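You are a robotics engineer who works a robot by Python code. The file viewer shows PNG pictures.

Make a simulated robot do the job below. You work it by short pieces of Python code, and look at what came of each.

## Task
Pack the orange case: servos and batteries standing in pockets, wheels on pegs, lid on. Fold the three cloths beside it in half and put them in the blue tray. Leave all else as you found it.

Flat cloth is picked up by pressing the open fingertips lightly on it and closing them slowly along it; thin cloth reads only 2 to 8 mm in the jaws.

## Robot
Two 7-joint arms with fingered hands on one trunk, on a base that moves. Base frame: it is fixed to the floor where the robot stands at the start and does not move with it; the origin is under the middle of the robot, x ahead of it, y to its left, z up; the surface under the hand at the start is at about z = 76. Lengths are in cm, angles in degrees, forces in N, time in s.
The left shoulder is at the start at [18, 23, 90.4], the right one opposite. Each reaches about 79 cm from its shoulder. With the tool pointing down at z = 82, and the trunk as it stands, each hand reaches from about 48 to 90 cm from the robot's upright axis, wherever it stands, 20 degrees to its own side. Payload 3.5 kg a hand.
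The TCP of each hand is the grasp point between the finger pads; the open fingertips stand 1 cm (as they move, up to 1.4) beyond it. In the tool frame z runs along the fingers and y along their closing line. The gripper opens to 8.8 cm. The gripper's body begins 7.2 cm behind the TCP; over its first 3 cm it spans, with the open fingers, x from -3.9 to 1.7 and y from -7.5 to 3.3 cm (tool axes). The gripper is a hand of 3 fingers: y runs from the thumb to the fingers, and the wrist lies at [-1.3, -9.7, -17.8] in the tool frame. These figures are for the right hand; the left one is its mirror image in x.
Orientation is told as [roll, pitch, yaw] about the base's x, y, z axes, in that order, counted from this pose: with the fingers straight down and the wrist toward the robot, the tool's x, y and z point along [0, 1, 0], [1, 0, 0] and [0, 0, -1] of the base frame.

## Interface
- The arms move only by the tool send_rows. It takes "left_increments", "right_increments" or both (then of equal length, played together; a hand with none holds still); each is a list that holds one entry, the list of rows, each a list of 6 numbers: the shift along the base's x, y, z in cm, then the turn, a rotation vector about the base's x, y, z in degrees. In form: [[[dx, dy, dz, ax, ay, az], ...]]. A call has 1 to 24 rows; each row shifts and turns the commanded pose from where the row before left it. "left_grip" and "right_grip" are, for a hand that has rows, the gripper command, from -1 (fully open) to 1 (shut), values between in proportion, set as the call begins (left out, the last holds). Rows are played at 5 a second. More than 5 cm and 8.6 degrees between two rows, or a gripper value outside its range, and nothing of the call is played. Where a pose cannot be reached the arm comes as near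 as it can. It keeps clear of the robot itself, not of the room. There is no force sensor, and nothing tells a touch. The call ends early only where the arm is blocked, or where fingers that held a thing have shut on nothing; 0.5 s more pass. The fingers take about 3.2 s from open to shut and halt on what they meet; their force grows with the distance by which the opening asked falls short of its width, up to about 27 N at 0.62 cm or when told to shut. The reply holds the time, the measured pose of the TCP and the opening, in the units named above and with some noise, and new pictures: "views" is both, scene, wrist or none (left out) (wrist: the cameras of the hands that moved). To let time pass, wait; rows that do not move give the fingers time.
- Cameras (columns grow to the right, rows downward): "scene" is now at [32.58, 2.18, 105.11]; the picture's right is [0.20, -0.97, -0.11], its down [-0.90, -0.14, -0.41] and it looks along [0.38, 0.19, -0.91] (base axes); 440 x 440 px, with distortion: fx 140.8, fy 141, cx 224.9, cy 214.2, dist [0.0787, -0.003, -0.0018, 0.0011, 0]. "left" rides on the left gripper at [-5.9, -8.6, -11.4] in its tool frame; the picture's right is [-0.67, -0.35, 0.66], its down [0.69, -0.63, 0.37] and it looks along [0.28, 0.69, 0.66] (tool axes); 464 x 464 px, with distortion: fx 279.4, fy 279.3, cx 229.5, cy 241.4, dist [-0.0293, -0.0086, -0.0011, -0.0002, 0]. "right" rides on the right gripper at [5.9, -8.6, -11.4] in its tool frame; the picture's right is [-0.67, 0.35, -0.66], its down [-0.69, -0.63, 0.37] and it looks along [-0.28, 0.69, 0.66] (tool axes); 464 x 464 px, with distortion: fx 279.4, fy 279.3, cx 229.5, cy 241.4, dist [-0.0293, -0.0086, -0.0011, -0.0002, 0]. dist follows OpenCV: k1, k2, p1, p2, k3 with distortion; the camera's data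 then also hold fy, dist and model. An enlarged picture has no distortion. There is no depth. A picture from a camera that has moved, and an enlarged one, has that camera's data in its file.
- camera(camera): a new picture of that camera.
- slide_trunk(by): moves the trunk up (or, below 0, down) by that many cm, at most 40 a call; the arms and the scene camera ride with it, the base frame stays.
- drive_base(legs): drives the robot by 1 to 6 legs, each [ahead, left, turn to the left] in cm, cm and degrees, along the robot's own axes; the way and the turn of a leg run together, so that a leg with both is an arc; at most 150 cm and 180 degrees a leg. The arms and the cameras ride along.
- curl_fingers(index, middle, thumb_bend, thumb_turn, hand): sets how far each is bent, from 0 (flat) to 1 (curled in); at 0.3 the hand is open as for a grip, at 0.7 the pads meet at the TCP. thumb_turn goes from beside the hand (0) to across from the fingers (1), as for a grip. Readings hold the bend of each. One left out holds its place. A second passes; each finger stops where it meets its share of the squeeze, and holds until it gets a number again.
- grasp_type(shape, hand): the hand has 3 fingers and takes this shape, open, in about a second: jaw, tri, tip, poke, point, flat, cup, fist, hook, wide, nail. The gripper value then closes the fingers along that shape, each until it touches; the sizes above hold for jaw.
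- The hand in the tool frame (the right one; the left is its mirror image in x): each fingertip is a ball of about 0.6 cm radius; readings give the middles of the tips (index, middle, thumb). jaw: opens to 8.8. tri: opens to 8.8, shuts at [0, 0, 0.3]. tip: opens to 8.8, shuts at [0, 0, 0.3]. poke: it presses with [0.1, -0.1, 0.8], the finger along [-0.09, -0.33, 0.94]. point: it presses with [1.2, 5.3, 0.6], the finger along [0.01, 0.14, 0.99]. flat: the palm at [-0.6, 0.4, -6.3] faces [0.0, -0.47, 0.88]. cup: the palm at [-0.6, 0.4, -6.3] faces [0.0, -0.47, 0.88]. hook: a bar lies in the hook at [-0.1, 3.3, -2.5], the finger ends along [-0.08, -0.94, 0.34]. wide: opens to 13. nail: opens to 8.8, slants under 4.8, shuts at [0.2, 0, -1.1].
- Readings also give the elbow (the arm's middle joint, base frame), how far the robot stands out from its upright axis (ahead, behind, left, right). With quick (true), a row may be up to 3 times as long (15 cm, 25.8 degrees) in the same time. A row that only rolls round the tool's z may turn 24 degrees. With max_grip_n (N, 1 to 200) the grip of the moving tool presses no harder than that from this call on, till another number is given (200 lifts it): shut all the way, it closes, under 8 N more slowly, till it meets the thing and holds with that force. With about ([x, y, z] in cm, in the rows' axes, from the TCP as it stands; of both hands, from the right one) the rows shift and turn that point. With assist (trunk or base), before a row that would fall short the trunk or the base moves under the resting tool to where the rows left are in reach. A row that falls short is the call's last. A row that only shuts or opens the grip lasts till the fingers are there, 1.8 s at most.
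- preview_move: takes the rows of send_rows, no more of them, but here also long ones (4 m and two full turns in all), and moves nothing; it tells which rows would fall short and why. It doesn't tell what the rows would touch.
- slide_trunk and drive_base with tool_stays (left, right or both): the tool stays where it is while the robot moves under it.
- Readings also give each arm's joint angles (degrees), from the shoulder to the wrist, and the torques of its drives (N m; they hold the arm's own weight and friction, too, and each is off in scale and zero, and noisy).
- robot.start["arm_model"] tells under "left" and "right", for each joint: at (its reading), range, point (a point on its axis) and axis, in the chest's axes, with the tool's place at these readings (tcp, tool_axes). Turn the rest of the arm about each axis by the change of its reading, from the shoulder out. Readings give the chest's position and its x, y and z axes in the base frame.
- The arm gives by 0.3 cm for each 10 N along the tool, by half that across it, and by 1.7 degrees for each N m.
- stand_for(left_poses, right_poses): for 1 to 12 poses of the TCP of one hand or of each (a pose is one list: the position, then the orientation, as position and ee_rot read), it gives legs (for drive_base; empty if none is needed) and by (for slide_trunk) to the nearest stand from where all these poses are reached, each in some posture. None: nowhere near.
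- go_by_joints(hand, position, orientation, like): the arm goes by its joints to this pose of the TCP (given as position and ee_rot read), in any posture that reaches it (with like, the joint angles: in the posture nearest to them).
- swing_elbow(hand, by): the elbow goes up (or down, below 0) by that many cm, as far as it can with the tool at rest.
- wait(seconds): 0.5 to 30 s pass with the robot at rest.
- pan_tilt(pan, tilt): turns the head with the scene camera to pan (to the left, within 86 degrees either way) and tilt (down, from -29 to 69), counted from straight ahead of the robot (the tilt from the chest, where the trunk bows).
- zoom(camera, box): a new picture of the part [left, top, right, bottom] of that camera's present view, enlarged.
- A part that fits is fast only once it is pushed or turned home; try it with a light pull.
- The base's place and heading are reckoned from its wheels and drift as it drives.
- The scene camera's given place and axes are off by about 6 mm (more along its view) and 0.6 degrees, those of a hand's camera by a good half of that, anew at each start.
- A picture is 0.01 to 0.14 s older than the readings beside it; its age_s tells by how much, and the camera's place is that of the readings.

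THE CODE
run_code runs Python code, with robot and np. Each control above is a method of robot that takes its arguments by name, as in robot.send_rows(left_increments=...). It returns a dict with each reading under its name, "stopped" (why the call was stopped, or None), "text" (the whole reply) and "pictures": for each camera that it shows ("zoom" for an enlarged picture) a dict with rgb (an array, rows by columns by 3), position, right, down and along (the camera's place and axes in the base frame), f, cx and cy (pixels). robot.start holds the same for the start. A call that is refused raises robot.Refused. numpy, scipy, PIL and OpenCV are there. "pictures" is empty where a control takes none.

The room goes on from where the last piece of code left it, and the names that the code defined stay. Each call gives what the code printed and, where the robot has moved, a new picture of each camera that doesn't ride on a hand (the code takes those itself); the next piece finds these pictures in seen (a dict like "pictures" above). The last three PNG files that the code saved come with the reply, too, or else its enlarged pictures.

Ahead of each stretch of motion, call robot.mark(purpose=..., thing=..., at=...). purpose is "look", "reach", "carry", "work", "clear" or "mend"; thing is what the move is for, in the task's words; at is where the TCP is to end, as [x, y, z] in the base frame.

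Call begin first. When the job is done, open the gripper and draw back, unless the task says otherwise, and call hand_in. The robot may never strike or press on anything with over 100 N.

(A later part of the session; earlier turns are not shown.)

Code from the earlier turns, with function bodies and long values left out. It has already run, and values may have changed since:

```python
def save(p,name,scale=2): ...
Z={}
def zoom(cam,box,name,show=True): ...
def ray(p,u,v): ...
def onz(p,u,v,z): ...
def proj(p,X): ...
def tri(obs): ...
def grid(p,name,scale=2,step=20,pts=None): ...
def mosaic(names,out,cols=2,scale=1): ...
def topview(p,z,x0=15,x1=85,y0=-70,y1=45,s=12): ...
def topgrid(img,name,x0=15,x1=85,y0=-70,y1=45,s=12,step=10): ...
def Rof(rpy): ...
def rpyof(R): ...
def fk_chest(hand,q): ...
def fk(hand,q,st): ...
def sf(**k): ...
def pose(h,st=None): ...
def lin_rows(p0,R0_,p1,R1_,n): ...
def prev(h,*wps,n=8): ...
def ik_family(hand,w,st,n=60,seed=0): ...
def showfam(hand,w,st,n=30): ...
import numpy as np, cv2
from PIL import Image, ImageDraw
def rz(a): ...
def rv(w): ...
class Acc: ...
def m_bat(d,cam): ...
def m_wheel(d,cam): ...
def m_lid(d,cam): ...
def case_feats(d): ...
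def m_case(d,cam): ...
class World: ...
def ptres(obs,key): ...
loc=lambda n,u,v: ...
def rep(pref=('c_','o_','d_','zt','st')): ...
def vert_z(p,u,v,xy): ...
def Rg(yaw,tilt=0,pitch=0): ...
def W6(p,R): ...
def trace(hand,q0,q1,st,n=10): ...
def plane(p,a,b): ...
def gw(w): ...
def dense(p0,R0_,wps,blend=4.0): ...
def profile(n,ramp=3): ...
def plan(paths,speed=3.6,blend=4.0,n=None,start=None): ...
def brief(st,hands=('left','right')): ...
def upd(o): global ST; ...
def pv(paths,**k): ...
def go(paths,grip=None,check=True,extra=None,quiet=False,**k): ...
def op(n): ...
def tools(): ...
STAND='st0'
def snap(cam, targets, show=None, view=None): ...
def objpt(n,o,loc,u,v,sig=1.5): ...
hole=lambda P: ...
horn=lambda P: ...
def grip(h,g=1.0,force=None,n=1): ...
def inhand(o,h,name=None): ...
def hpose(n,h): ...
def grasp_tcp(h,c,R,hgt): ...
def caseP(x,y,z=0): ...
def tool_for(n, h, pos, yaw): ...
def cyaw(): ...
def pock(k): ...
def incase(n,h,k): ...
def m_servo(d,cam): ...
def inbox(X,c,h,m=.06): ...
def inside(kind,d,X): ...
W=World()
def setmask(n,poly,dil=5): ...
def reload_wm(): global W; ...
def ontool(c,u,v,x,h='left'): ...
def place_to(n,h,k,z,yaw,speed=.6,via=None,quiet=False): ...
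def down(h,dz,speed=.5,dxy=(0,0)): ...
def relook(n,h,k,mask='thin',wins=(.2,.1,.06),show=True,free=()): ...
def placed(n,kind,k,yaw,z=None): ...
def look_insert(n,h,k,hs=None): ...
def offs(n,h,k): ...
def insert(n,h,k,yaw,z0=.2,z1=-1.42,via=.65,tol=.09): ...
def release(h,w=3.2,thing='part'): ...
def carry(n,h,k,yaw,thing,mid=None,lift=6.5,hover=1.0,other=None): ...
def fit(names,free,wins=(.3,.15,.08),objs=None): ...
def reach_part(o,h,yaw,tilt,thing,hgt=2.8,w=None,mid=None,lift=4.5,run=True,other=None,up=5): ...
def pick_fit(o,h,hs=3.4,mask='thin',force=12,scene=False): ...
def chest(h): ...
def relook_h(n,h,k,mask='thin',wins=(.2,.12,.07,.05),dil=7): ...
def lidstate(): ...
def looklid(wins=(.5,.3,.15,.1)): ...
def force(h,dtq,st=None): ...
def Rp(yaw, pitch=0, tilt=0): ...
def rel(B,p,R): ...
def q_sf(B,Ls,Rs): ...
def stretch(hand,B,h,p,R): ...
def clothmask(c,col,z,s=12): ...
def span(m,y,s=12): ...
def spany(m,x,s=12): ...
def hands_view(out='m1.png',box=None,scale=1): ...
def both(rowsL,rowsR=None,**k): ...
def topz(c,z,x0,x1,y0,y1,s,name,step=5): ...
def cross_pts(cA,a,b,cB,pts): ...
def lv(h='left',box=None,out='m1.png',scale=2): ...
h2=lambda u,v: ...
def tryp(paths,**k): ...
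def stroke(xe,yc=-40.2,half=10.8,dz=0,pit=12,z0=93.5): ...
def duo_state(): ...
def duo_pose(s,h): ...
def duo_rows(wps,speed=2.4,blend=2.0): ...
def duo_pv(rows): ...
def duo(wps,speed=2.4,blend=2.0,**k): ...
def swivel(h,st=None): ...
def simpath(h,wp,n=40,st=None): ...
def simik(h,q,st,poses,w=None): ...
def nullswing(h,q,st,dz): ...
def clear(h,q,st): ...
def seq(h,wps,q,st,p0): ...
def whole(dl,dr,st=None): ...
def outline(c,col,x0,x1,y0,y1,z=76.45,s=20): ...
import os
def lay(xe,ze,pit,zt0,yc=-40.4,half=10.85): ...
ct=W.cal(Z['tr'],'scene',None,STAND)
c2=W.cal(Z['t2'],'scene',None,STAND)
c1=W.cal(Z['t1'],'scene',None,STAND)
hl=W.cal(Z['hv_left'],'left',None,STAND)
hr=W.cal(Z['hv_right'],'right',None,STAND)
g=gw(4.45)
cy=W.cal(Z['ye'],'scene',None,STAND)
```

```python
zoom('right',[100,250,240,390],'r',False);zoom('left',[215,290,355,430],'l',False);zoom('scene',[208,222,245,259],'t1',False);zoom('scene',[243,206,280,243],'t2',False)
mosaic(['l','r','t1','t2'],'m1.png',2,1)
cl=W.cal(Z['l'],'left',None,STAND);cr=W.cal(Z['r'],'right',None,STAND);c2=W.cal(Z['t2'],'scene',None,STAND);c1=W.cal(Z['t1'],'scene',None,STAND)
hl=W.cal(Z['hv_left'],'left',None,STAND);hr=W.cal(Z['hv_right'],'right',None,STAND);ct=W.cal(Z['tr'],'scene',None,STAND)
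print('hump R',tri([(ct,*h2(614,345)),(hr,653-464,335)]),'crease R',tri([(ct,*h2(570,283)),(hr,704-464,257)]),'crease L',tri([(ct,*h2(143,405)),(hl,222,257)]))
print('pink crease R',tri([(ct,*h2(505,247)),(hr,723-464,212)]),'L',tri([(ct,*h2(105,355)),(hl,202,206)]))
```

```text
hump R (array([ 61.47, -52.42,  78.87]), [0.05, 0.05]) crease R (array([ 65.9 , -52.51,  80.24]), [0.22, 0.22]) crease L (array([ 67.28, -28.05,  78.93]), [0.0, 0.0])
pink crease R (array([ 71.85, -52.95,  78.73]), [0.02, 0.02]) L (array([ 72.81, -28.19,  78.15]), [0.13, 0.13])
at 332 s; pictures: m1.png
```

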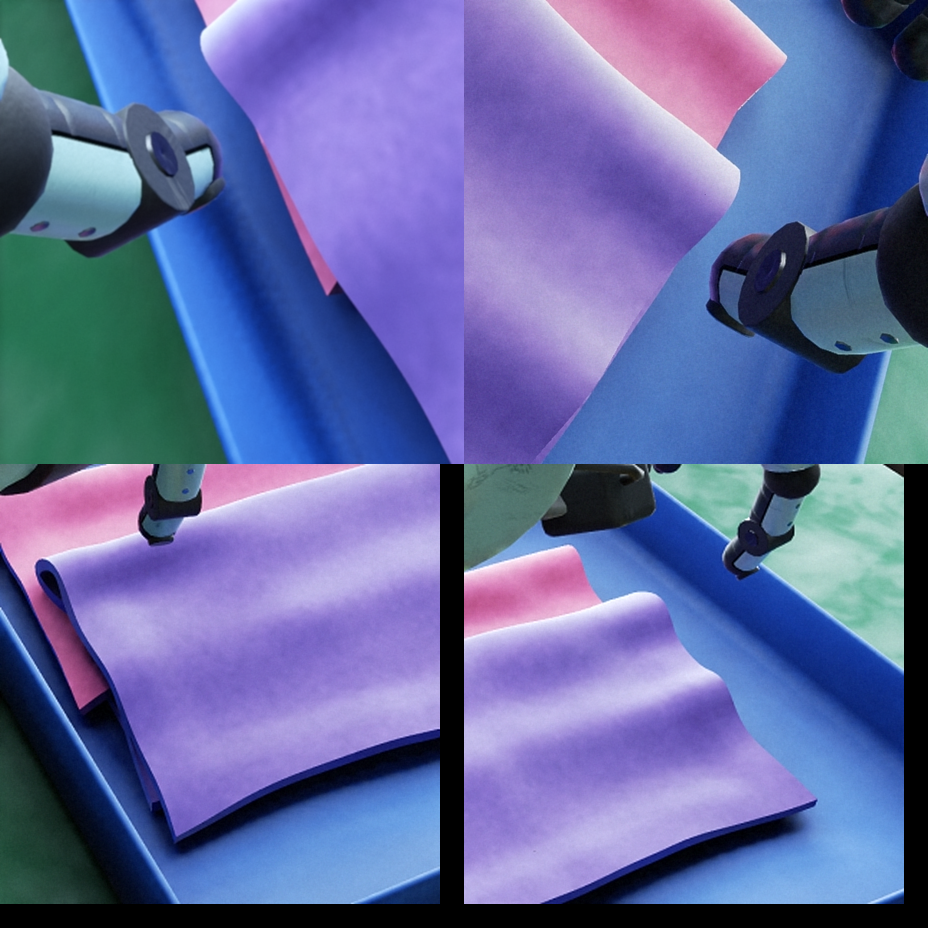

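```python
robot.mark(purpose='reach',thing='yellow cloth',at=[33.74,-51.5,77])
o=go({'left':[([43,-29,86],Rp(-4,2)),([35.2,-28.85,84],Rp(-5)),([35.2,-28.85,80],Rp(-5))],'right':[([42,-51.5,86],Rp(-4,2)),([33.74,-51.5,84],Rp(-5)),([33.74,-51.5,80],Rp(-5))]},speed=3.8,blend=3)
print(swivel('left'),swivel('right'))
zoom('left',[100,60,459,459],'l',False);zoom('right',[0,60,359,459],'r',False)
cl=W.cal(Z['l'],'left',None,STAND);cr=W.cal(Z['r'],'right',None,STAND)
topz(cl,76.45,26,50,-38,-22,30,'m1.png',step=2);topz(cr,76.45,26,50,-58,-42,30,'m2.png',step=2)
a,b=Image.open('m1.png'),Image.open('m2.png');M=Image.new('RGB',(a.width*2,a.height));M.paste(a,(0,0));M.paste(b,(a.width,0));M.save('m1.png');os.remove('m2.png')
```

```text
t=335.3 stopped=None
 left p=[35.21, -28.75, 79.95] r=[0.1, 0.0, -4.6] w=4.44 q=[128, 9, -88, 91, 110, -115, 163] el=[39.2, -2.4, 104.6]
 right p=[33.79, -51.56, 80.02] r=[0.1, 0.1, -4.8] w=4.42 q=[80, 111, -70, 121, 95, -42, 36] el=[-3.59, -53.9, 105.8]
  err left [ 0.01  0.1  -0.05] [ 0.1  -0.01  0.4 ]
  err right [ 0.05 -0.06  0.02] [0.11 0.09 0.2 ]
(array([17.6, 18.1, 99.2]), np.float64(45.5), np.float64(18.7), 19) (array([  2. , -25.2,  99.1]), np.float64(34.8), np.float64(23.7), 18)
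at 335 s; pictures: scene, m1.png
```

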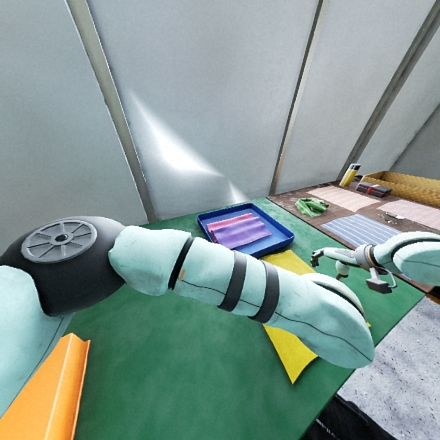

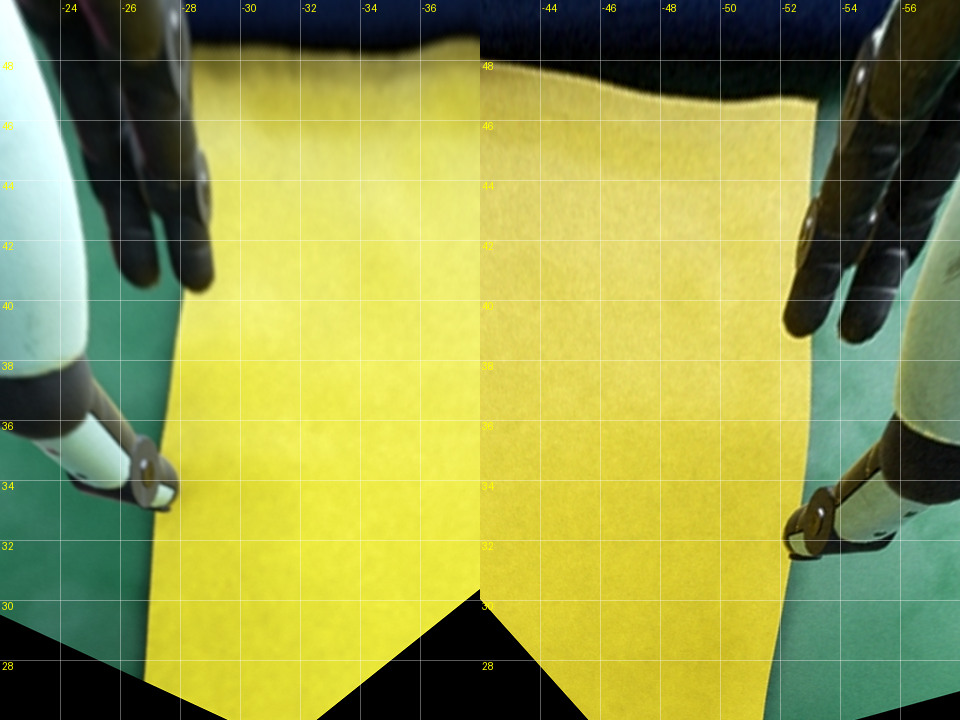

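```python
robot.mark(purpose='reach',thing='yellow cloth',at=[33.84,-51.45,77])
o=go({'right':[([33.84,-51.45,77.02],Rp(-5,0.2))]},speed=1.1)
o=upd(robot.send_rows(right_increments=[[[0]*6]*15],right_grip=1,max_grip_n=6))
print(brief(o,['right']),o['right_fingertips'],o['right_bend'])
hands_view(box=[130,180,350,400])
```

```text
t=336.7 stopped=None
 right p=[33.82, -51.35, 77.22] r=[0.0, -0.4, -5.3] w=4.49 q=[77, 109, -72, 121, 86, -38, 41] el=[-2.8, -54.31, 105.0]
  err right [-0.02  0.1   0.2 ] [-0.02 -0.2  -0.3 ]
t=341.9 stopped=None
 right p=[33.87, -51.36, 77.28] r=[-0.1, -0.4, -5.2] w=0.24 q=[77, 109, -72, 121, 86, -38, 41] el=[-2.8, -54.31, 105.0] [[0.61, 0.02, 0.27], [-1.04, 0.01, 0.39], [0.02, -1.67, 0.25]] [0.71, 0.71, 0.61, 1.0]
at 342 s; pictures: scene, m1.png
```

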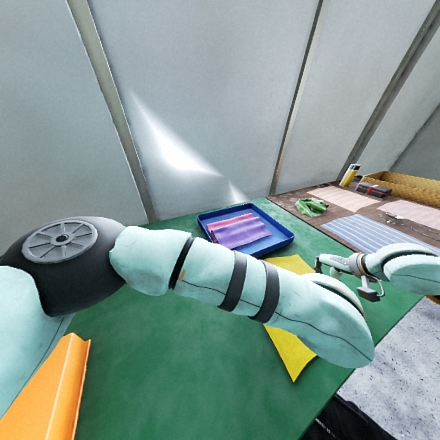

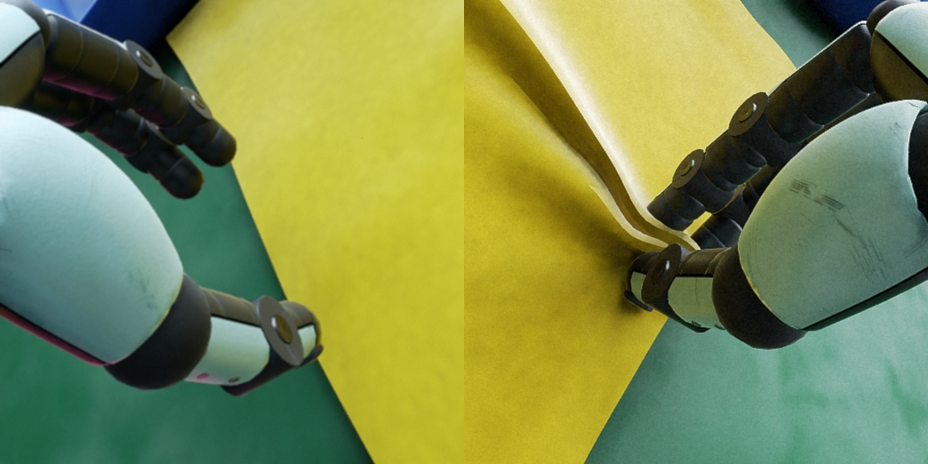

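```python
robot.mark(purpose='work',thing='yellow cloth',at=[33.85,-51.15,81.2])
o=upd(robot.send_rows(right_increments=[[[0,0.03,z,0,0,0] for z in [.2,.3,.5,.7,.8,.8,.6,.3]]]))
print(brief(o,['right']),o['right_fingertips'])
hands_view(box=[130,150,430,450])
zoom('left',[150,140,459,459],'l',False);cl=W.cal(Z['l'],'left',None,STAND)
topz(cl,76.45,22,50,-42,-22,30,'m2.png',step=2)
zoom('scene',[270,330,330,390],'ye',False);cy=W.cal(Z['ye'],'scene',None,STAND);topz(cy,76.45,18,32,-36,-22,30,'a.png',step=2)
```

```text
t=343.8 stopped=None
 right p=[33.83, -51.14, 81.22] r=[0.0, -0.3, -5.2] w=0.12 q=[80, 112, -68, 122, 96, -44, 38] el=[-3.9, -53.8, 106.2] [[0.49, 0.09, 0.27], [-0.99, -0.07, 0.31], [-0.04, -1.61, 0.32]]
at 344 s; pictures: scene, m1.png, m2.png, a.png
```

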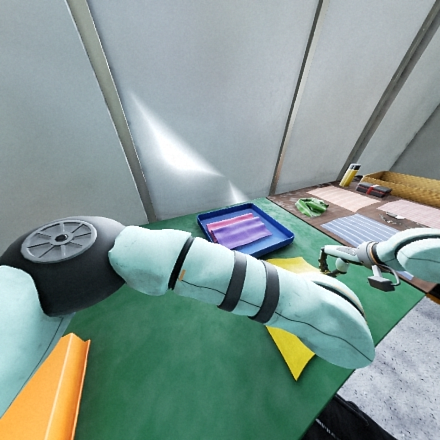

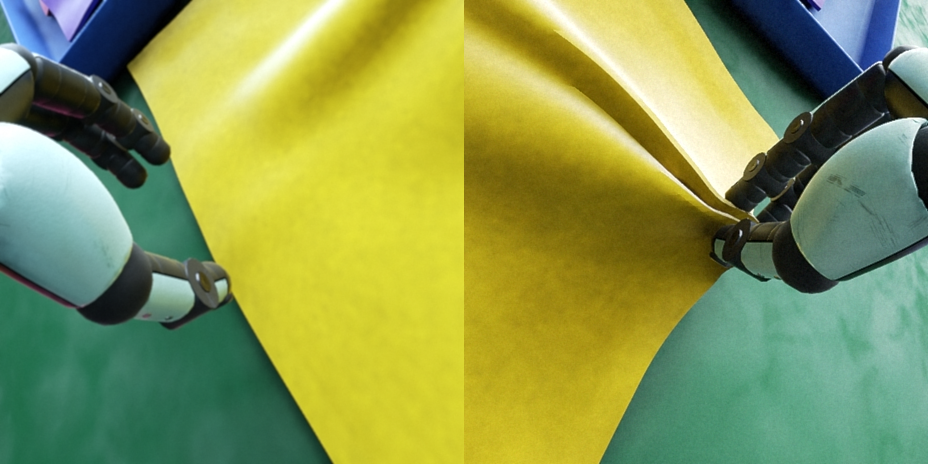

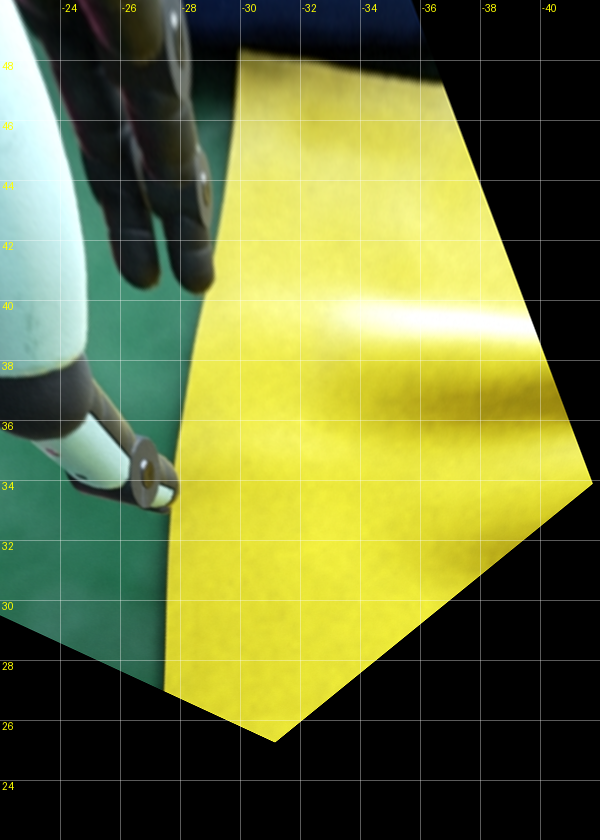

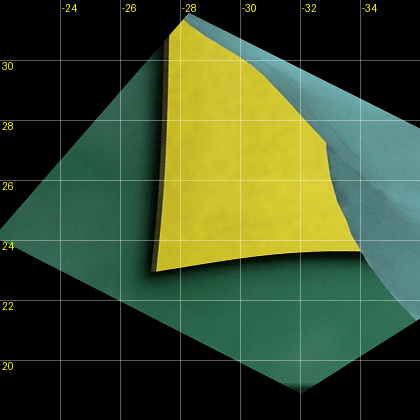

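```python
robot.mark(purpose='reach',thing='yellow cloth',at=[35.3,-29.35,77])
o=go({'left':[([35.3,-29.35,78.3],Rp(-7,0.4)),([35.3,-29.35,77.02],Rp(-7,0.4))]},speed=1.1,blend=.8)
o=upd(robot.send_rows(left_increments=[[[0]*6]*15],left_grip=1,max_grip_n=6))
print(brief(o,['left']),o['left_fingertips'],o['left_bend'])
hands_view(box=[130,180,350,400])
zoom('left',[200,245,290,335],'l2',False);mosaic(['l2'],'m2.png',1,1)
```

```text
t=345.1 stopped=None
 left p=[35.33, -29.38, 77.25] r=[0.0, -0.4, -6.9] w=4.44 q=[125, 7, -90, 89, 104, -113, 161] el=[39.3, -2.8, 102.3]
  err left [ 0.03 -0.03  0.23] [0.  0.  0.1]
t=350.3 stopped=None
 left p=[35.34, -29.39, 77.23] r=[0.1, -0.3, -6.9] w=0.43 q=[125, 7, -90, 89, 104, -113, 161] el=[39.3, -2.8, 102.3] [[-0.39, 0.51, 0.19], [0.97, -0.09, 0.31], [-0.13, -1.32, 0.15]] [0.71, 0.72, 0.62, 1.0]
at 350 s; pictures: scene, m1.png, m2.png
```

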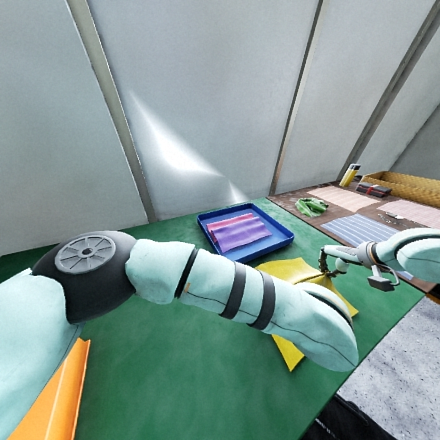

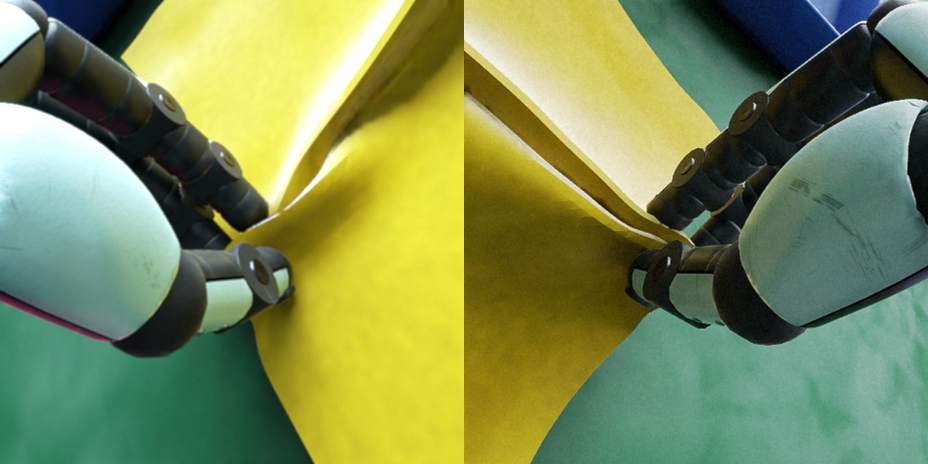

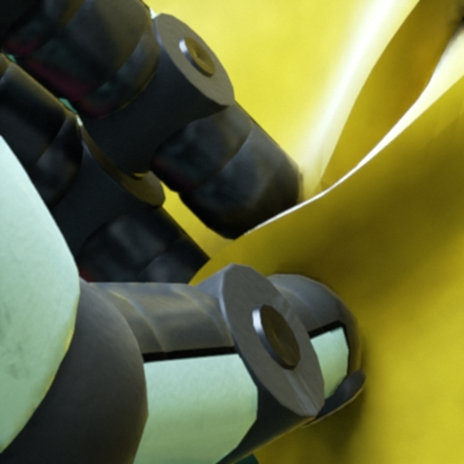

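```python
robot.mark(purpose='work',thing='yellow cloth',at=[33.8,-51.05,86.5])
zl=[.2,.3,.5,.7,.9,1.1,1.2,1.3,1.3,1.2,.8];zr=[0,0,0,0,0,.2,.7,1.1,1.3,1.2,.8]
o=both([[0,-0.015,z,0,0,0] for z in zl],[[0,0.01,z,0,0,0] for z in zr])
print(o['left_fingertips'],o['right_fingertips'])
hands_view(box=[130,150,430,450])
zoom('left',[200,235,310,345],'l2',False);mosaic(['l2'],'m2.png',1,1)
zoom('scene',[230,225,400,395],'ye',False);mosaic(['ye'],'a.png',1,2)
```

```text
t=353.0 stopped=None
 left p=[35.27, -29.49, 86.54] r=[0.1, -0.3, -6.9] w=0.41 q=[135, 12, -84, 89, 117, -118, 158] el=[38.5, -1.7, 108.4]
 right p=[33.8, -50.99, 86.52] r=[0.0, -0.4, -5.2] w=0.12 q=[84, 114, -62, 121, 108, -53, 35] el=[-4.9, -53.2, 107.1]
[[-0.49, 0.3, 0.16], [0.97, -0.09, 0.31], [-0.1, -1.26, 0.17]] [[0.49, 0.09, 0.27], [-0.99, -0.07, 0.31], [-0.04, -1.61, 0.32]]
at 353 s; pictures: scene, m1.png, m2.png, a.png
```

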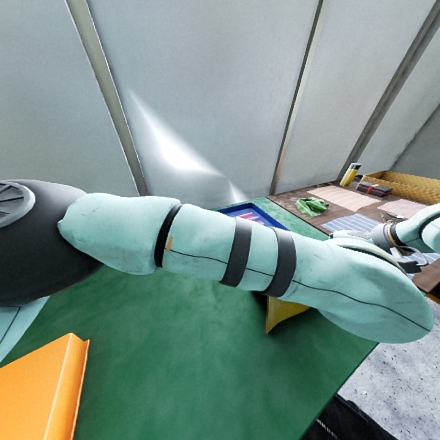

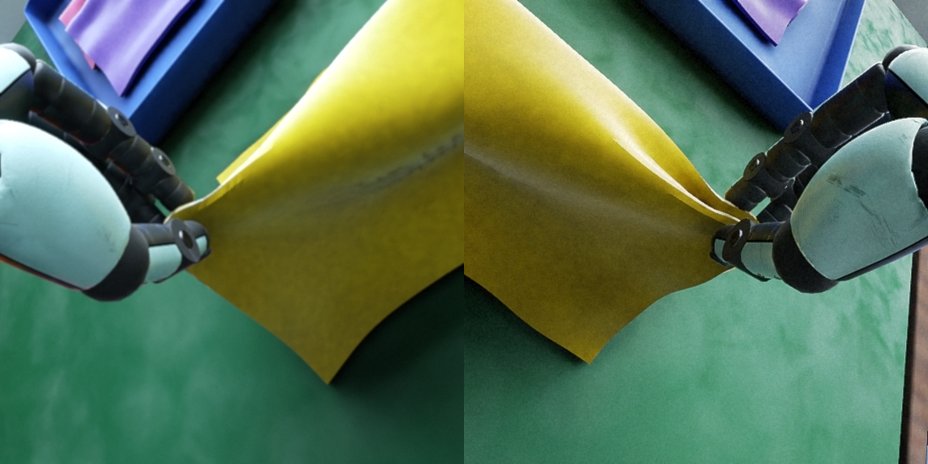

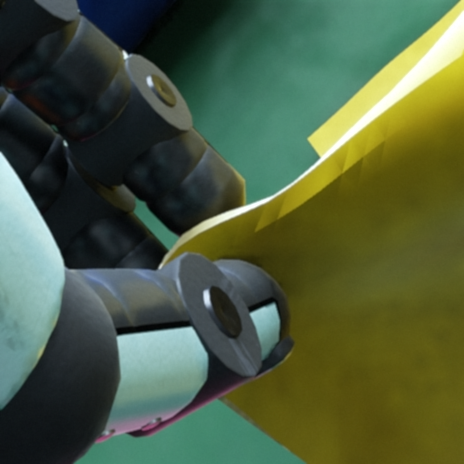

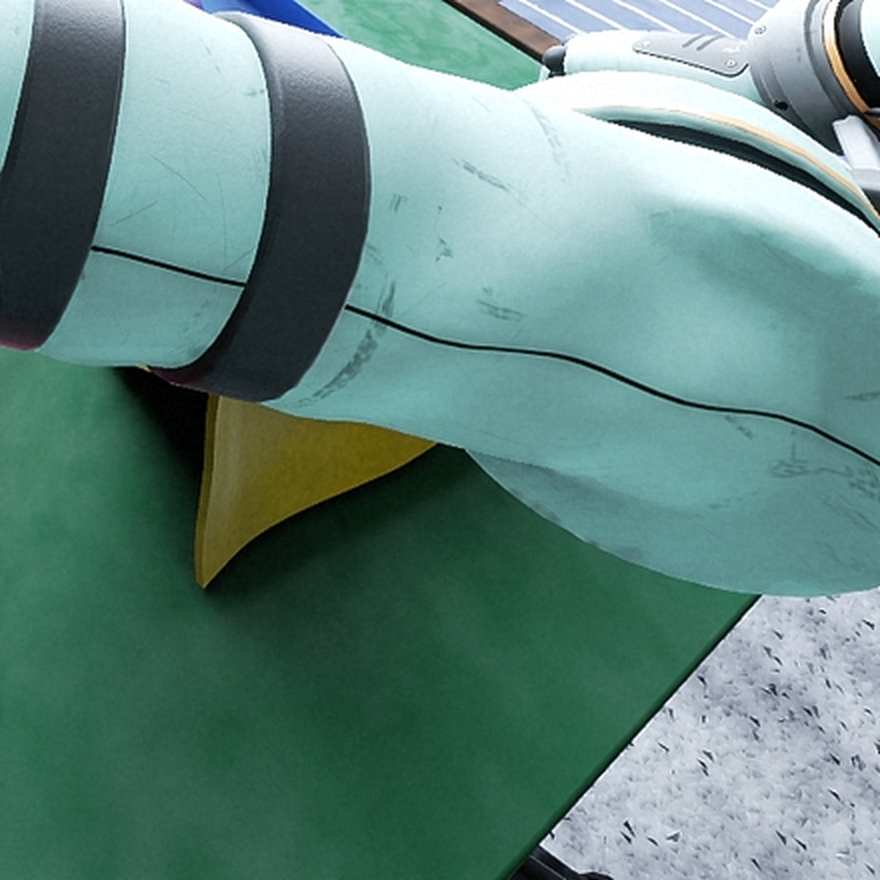

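```python
hl=W.cal(Z['hv_left'],'left',None,STAND);hr=W.cal(Z['hv_right'],'right',None,STAND);cy=W.cal(Z['ye'],'scene',None,STAND)
p,R=pose('left');pc=p+R@[0,-.55,.25]
NL=tri([(hl,329,385),(cy,*h2(205,586))]);FL=onz(hl,217,178,76.4);print(pc,NL,FL)
print(np.linalg.norm(NL[0]-pc),np.linalg.norm(FL-pc))
p,R=pose('right');pc=p+R@[0,-.8,.25];NR=onz(hr,589-464,364,76.4);print(pc,NR,np.linalg.norm(NR-pc))
print('pink at the same height: FL/NL px (210,183),(324,401) z=86.03')
```

```text
[ 34.73 -29.42  86.29] (array([ 30.32, -27.07,  76.44]), [0.05, 0.05]) [ 42.32 -29.4   76.4 ]
11.038690733105481 12.468422052326515
[ 33.01 -50.92  86.26] [ 28.81 -51.7   76.4 ] 10.748671102933962
pink at the same height: FL/NL px (210,183),(324,401) z=86.03
at 353 s; pictures: none, as the robot has not moved
```

```python
robot.mark(purpose='carry',thing='yellow cloth',at=[62.8,-51.3,81])
yc=-40.5
wps=[(36.5,-40.3,94.8,-3,10.8,0),(50.6,yc,95,0,10.8,0),(51.7,yc,89.2,0,10.8,0),(54.7,yc,85.8,0,10.85,1),(58.5,yc,82.8,0,10.85,2),(62.8,yc,81.0,0,10.9,3)]
sp=2.0
while len(duo_rows(wps,sp,1.3)[0]['left'])>24: sp+=.05
rows,Q=duo_rows(wps,sp,1.3);print(sp,np.round(Q[:,[0,2]],1).tolist())
o=duo(wps,sp,1.3)
print(o['left_fingertips'],o['right_fingertips'])
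hands_view(box=[100,100,459,459])
zoom('scene',[195,185,295,285],'tr',False);mosaic(['tr'],'a.png',1,2)
```

```text
2.05 [[34.5, 86.5], [34.7, 87.0], [34.9, 88.2], [35.4, 90.0], [35.8, 91.9], [36.4, 93.7], [37.6, 94.7], [39.5, 94.8], [41.4, 94.9], [43.4, 94.9], [45.3, 94.9], [47.3, 95.0], [49.2, 94.9], [50.5, 94.1], [51.1, 92.4], [51.5, 90.5], [52.3, 88.7], [53.6, 87.1], [55.0, 85.7], [56.5, 84.4], [58.1, 83.2], [59.8, 82.3], [61.4, 81.6], [62.4, 81.2], [62.8, 81.0]]
t=359.3 stopped=None
 left p=[62.79, -29.67, 80.98] r=[-0.4, -3.1, -0.4] w=0.41 q=[116, 10, -79, 40, 83, -93, 108] el=[41.3, -1.1, 98.6]
 right p=[62.82, -51.46, 81.02] r=[0.0, -2.9, 0.2] w=0.12 q=[97, 52, -59, 46, 103, -63, 10] el=[23.6, -46.8, 96.2]
[[-0.49, 0.3, 0.16], [0.97, -0.09, 0.31], [-0.1, -1.26, 0.17]] [[0.49, 0.09, 0.27], [-0.99, -0.07, 0.31], [0.14, -1.58, 0.24]]
at 359 s; pictures: scene, m1.png, a.png
```

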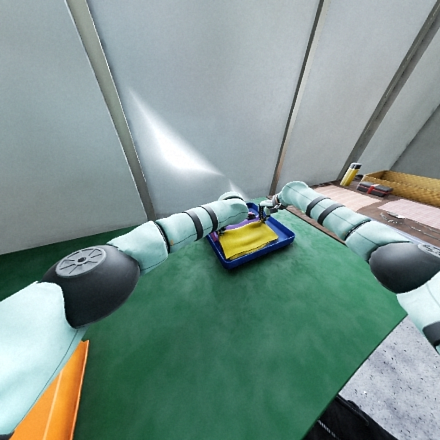

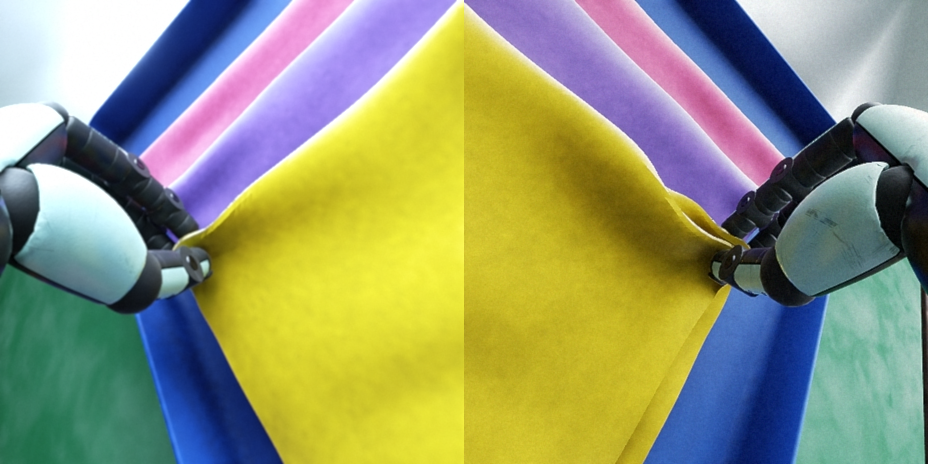

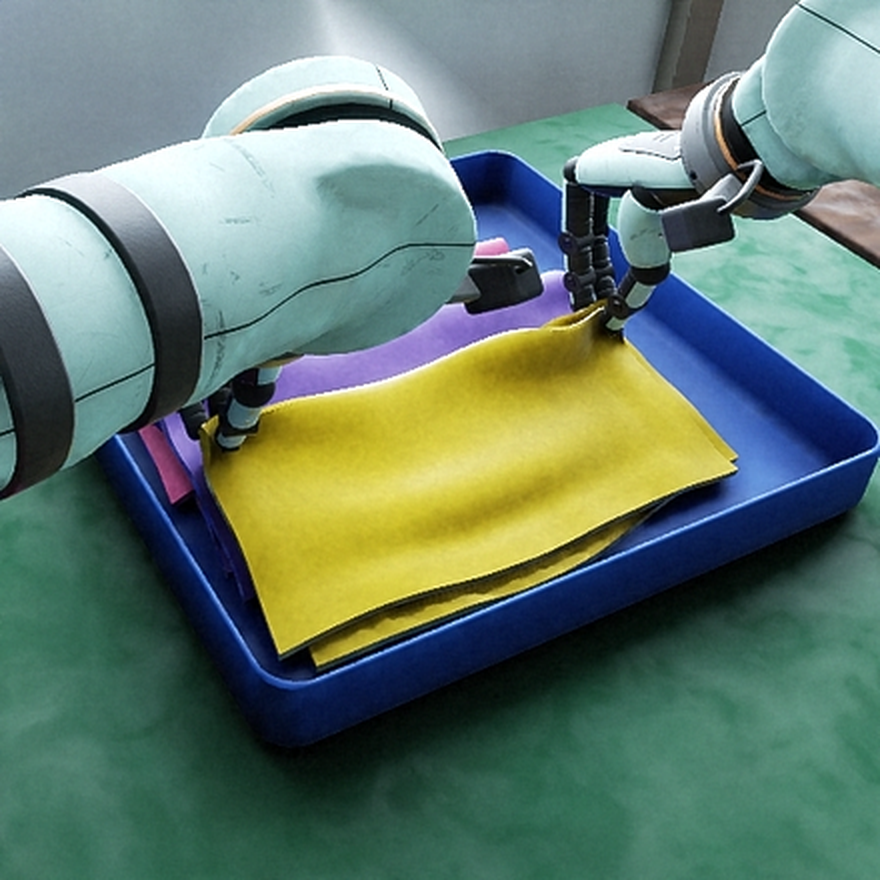

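```python
robot.mark(purpose='clear',thing='yellow cloth',at=[60,-51.4,88])
g=gw(4.45)
o=both([[0,0,0,0,0,0]]*5+[[0,0,.15,0,0,0],[0,0,.3,0,0,0],[0,0,.5,0,0,0],[-.15,0,.9,0,0,0],[-.4,0,1.4,0,0,0],[-.7,0,1.6,0,0,0],[-.8,0,1.4,0,0,0],[-.6,0,.7,0,0,0]],left_grip=g,right_grip=g)
hands_view(box=[100,100,459,459])
zoom('scene',[195,185,295,285],'tr',False);mosaic(['tr'],'a.png',1,2)
```

```text
t=363.5 stopped=None
 left p=[60.2, -29.6, 87.96] r=[-0.3, -3.1, -0.4] w=4.39 q=[121, 14, -75, 48, 90, -105, 114] el=[41.7, -0.1, 102.3]
 right p=[60.13, -51.45, 87.92] r=[0.0, -2.9, 0.2] w=4.34 q=[101, 60, -60, 56, 106, -71, 18] el=[20.9, -49.1, 99.8]
at 364 s; pictures: scene, m1.png, a.png
```

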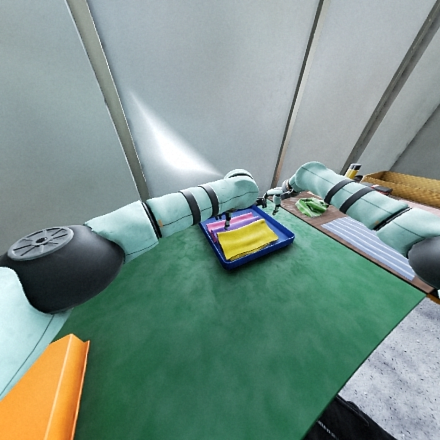

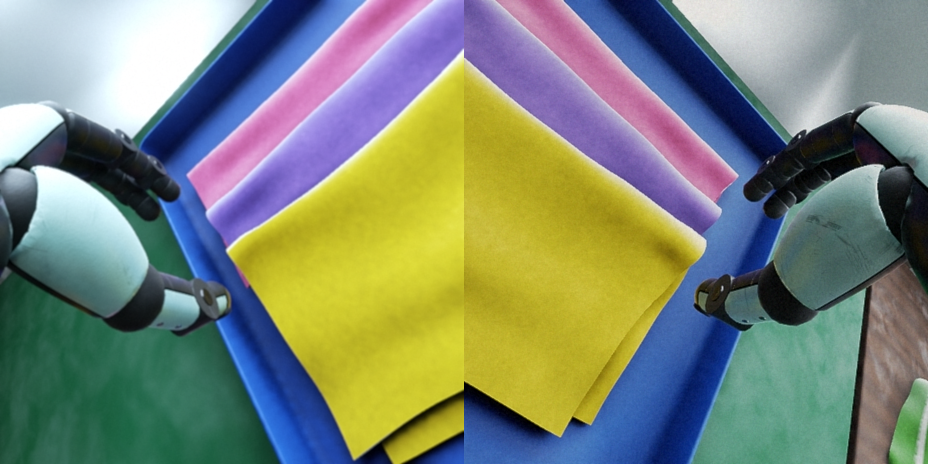

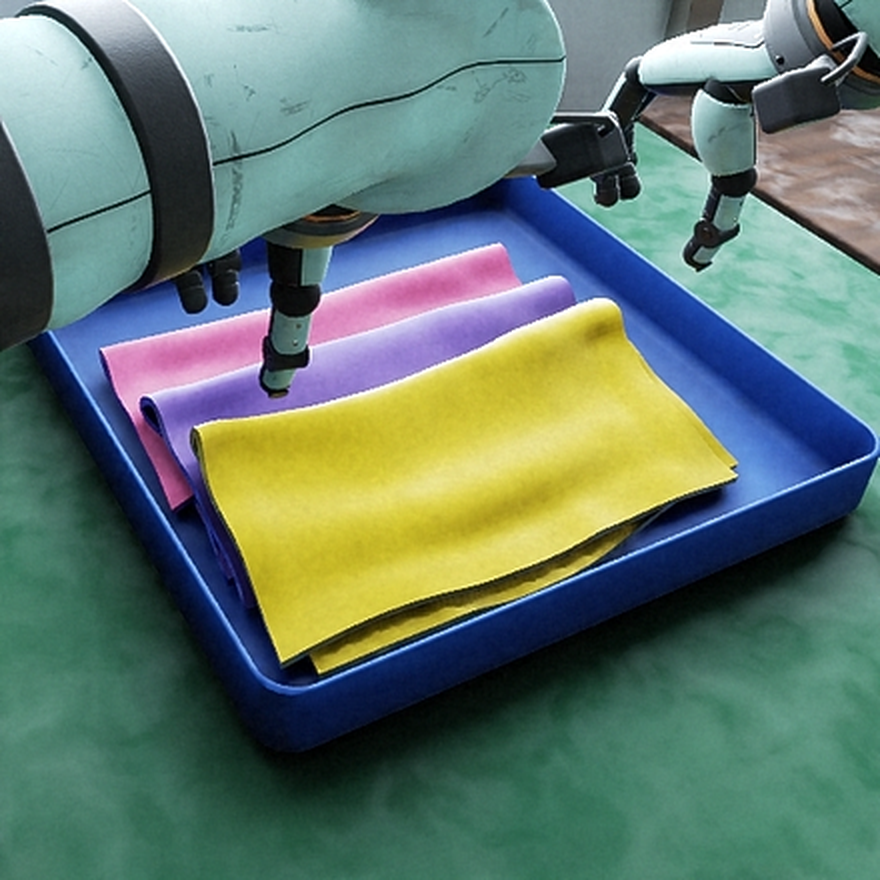

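```python
hl=W.cal(Z['hv_left'],'left',None,STAND);hr=W.cal(Z['hv_right'],'right',None,STAND);ct=W.cal(Z['tr'],'scene',None,STAND)
T=lambda a,b,c:np.round(tri([(ct,*h2(*a)),(c,*b)])[0],1)
print('yellow top L',T((280,660),(353,459),hl),'top R',T((737,472),(560-464,436),hr),'bottom R',T((738,463),(590-464,425),hr),'bottom L',onz(ct,*h2(317,668),76.9))
print('yellow crease',T((193,432),(226,249),hl),T((615,303),(705-464,240),hr))
print('purple crease',T((141,402),(205,210),hl),T((565,277),(720-464,210),hr))
print('pink crease',T((100,349),(188,174),hl),T((500,243),(738-464,175),hr),'pink top corner L',T((171,511),(246,287),hl))
topz(ct,80,44,86,-63,-20,20,'a.png',step=2)
```

```text
yellow top L [ 52.2 -27.6  77.5] top R [ 52.3 -52.4  77.7] bottom R [ 53.3 -53.7  77. ] bottom L [ 51.59 -29.02  76.9 ]
yellow crease [ 63.  -28.7  80.5] [ 62.7 -52.5  81.2]
purple crease [ 68.1 -28.2  78.7] [ 66.4 -52.5  80.4]
pink crease [ 73.5 -28.2  77.9] [ 72.2 -52.8  78.9] pink top corner L [ 62.1 -27.2  76.9]
at 364 s; pictures: a.png
```

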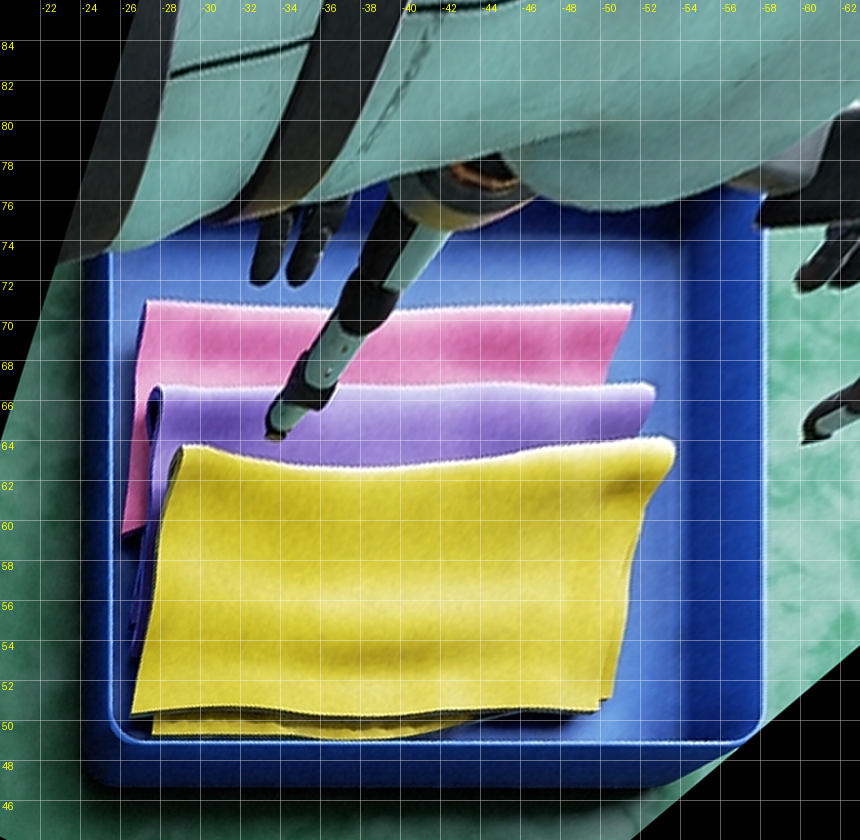

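```python
robot.mark(purpose='clear',thing='blue tray',at=[43,-44,96])
o=go({'left':[([56,-24,94],Rp(-5)),([54,-2,96],Rp(-15))],'right':[([54,-50,94],Rp(-5)),([43,-44,96],Rp(-15))]},grip={'left':-1,'right':-1},speed=3.6,blend=4)
print(o['left_grip_width'],o['right_grip_width'])
robot.mark(purpose='look',thing='orange case',at=[43,-44,96])
o=upd(robot.pan_tilt(pan=22,tilt=38))
zoom('scene',[0,60,440,400],'fin',False);mosaic(['fin'],'a.png',1,2)
```

```text
t=367.1 stopped=None
 left p=[53.99, -1.98, 96.0] r=[0.1, 0.3, -14.7] w=8.21 q=[118, 74, -65, 120, 114, -112, 113] el=[44.4, 30.1, 107.5]
 right p=[42.96, -43.96, 96.08] r=[-0.2, 0.2, -15.0] w=8.3 q=[109, 90, -63, 111, 111, -90, 72] el=[7.5, -54.0, 106.2]
  err left [-0.01  0.02  0.  ] [0.17 0.26 0.3 ]
  err right [-0.04  0.04  0.08] [-0.14  0.24  0.  ]
8.21 8.3
at 368 s; pictures: scene, a.png
```

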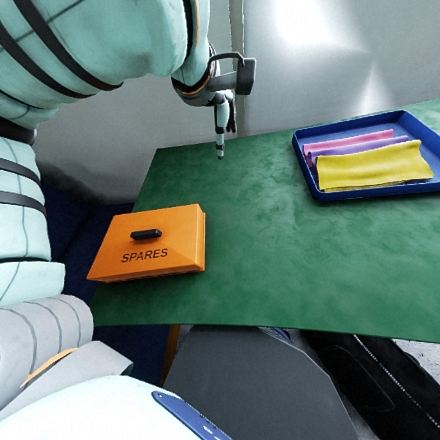

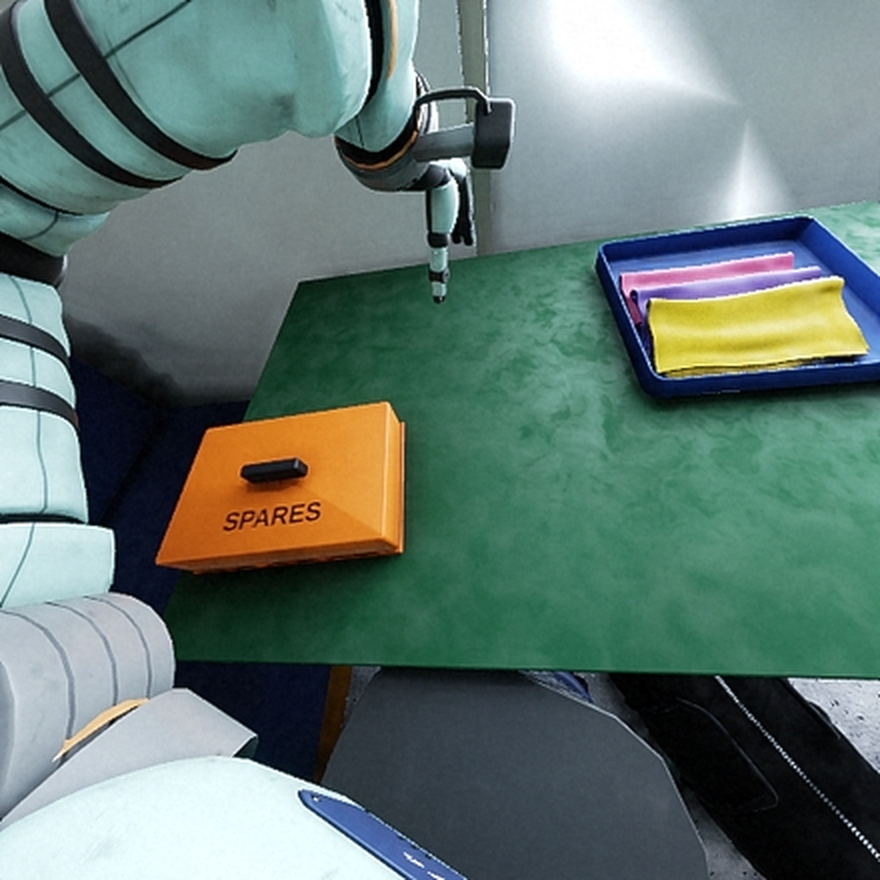

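```python
zoom('scene',[80,180,215,315],'f1',False);zoom('scene',[290,85,440,235],'f2',False);mosaic(['f1'],'m1.png',1,2);mosaic(['f2'],'m2.png',1,2)
c=W.cal(Z['f1'],'scene',None,STAND);topz(c,82.24,24,52,2,38,22,'a.png',step=2)
```

```text
at 368 s; pictures: m1.png, m2.png, a.png
```

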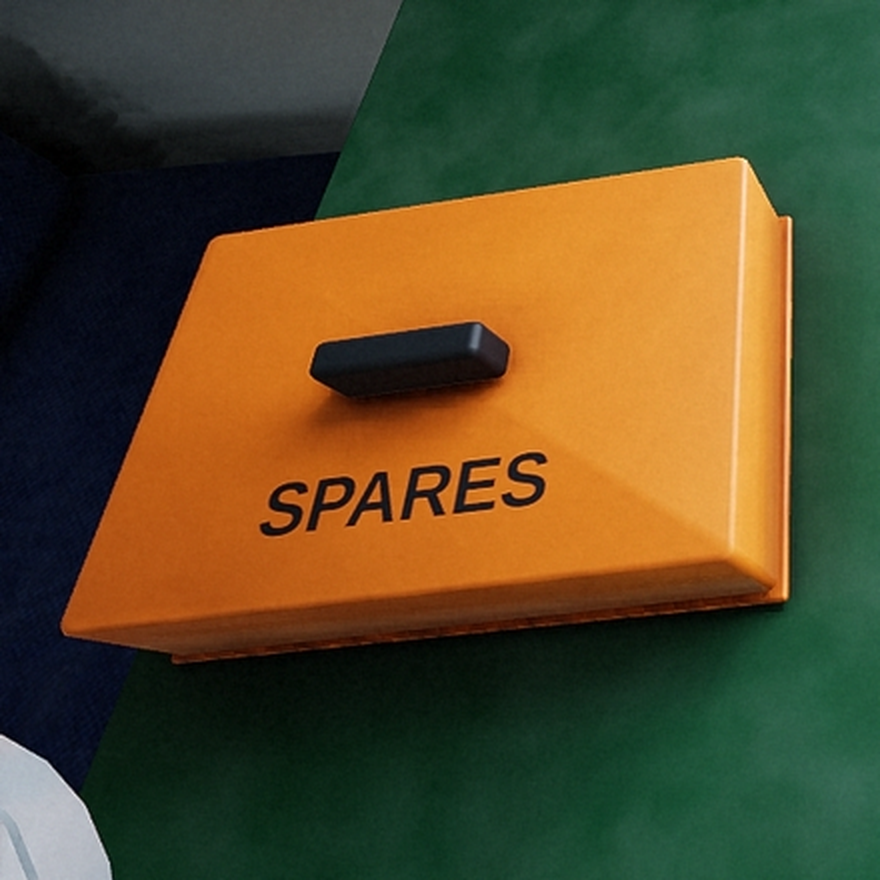

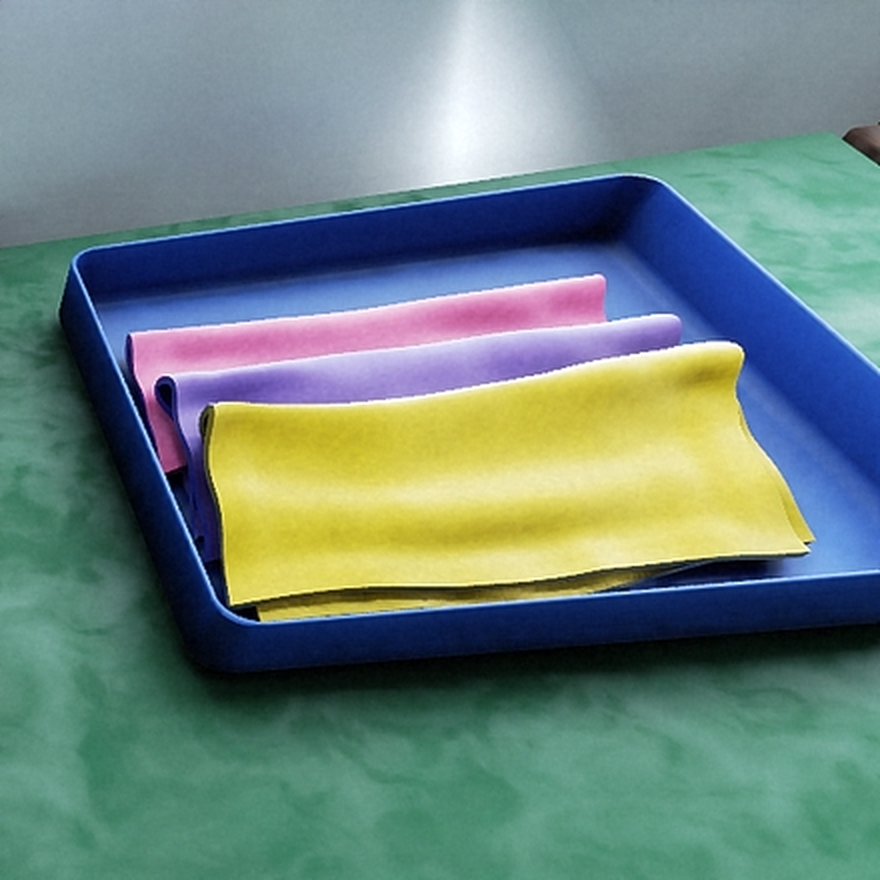

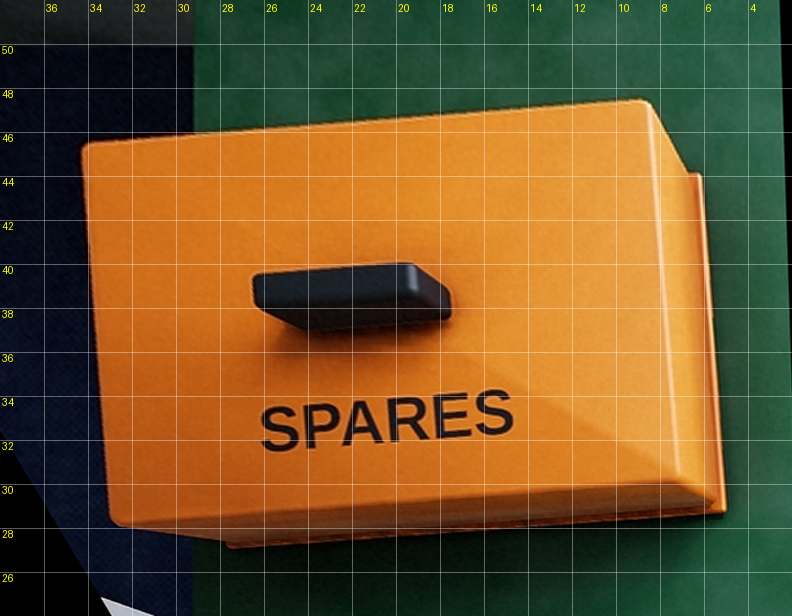

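Request:
hand_in()

```text
Handed in.
```

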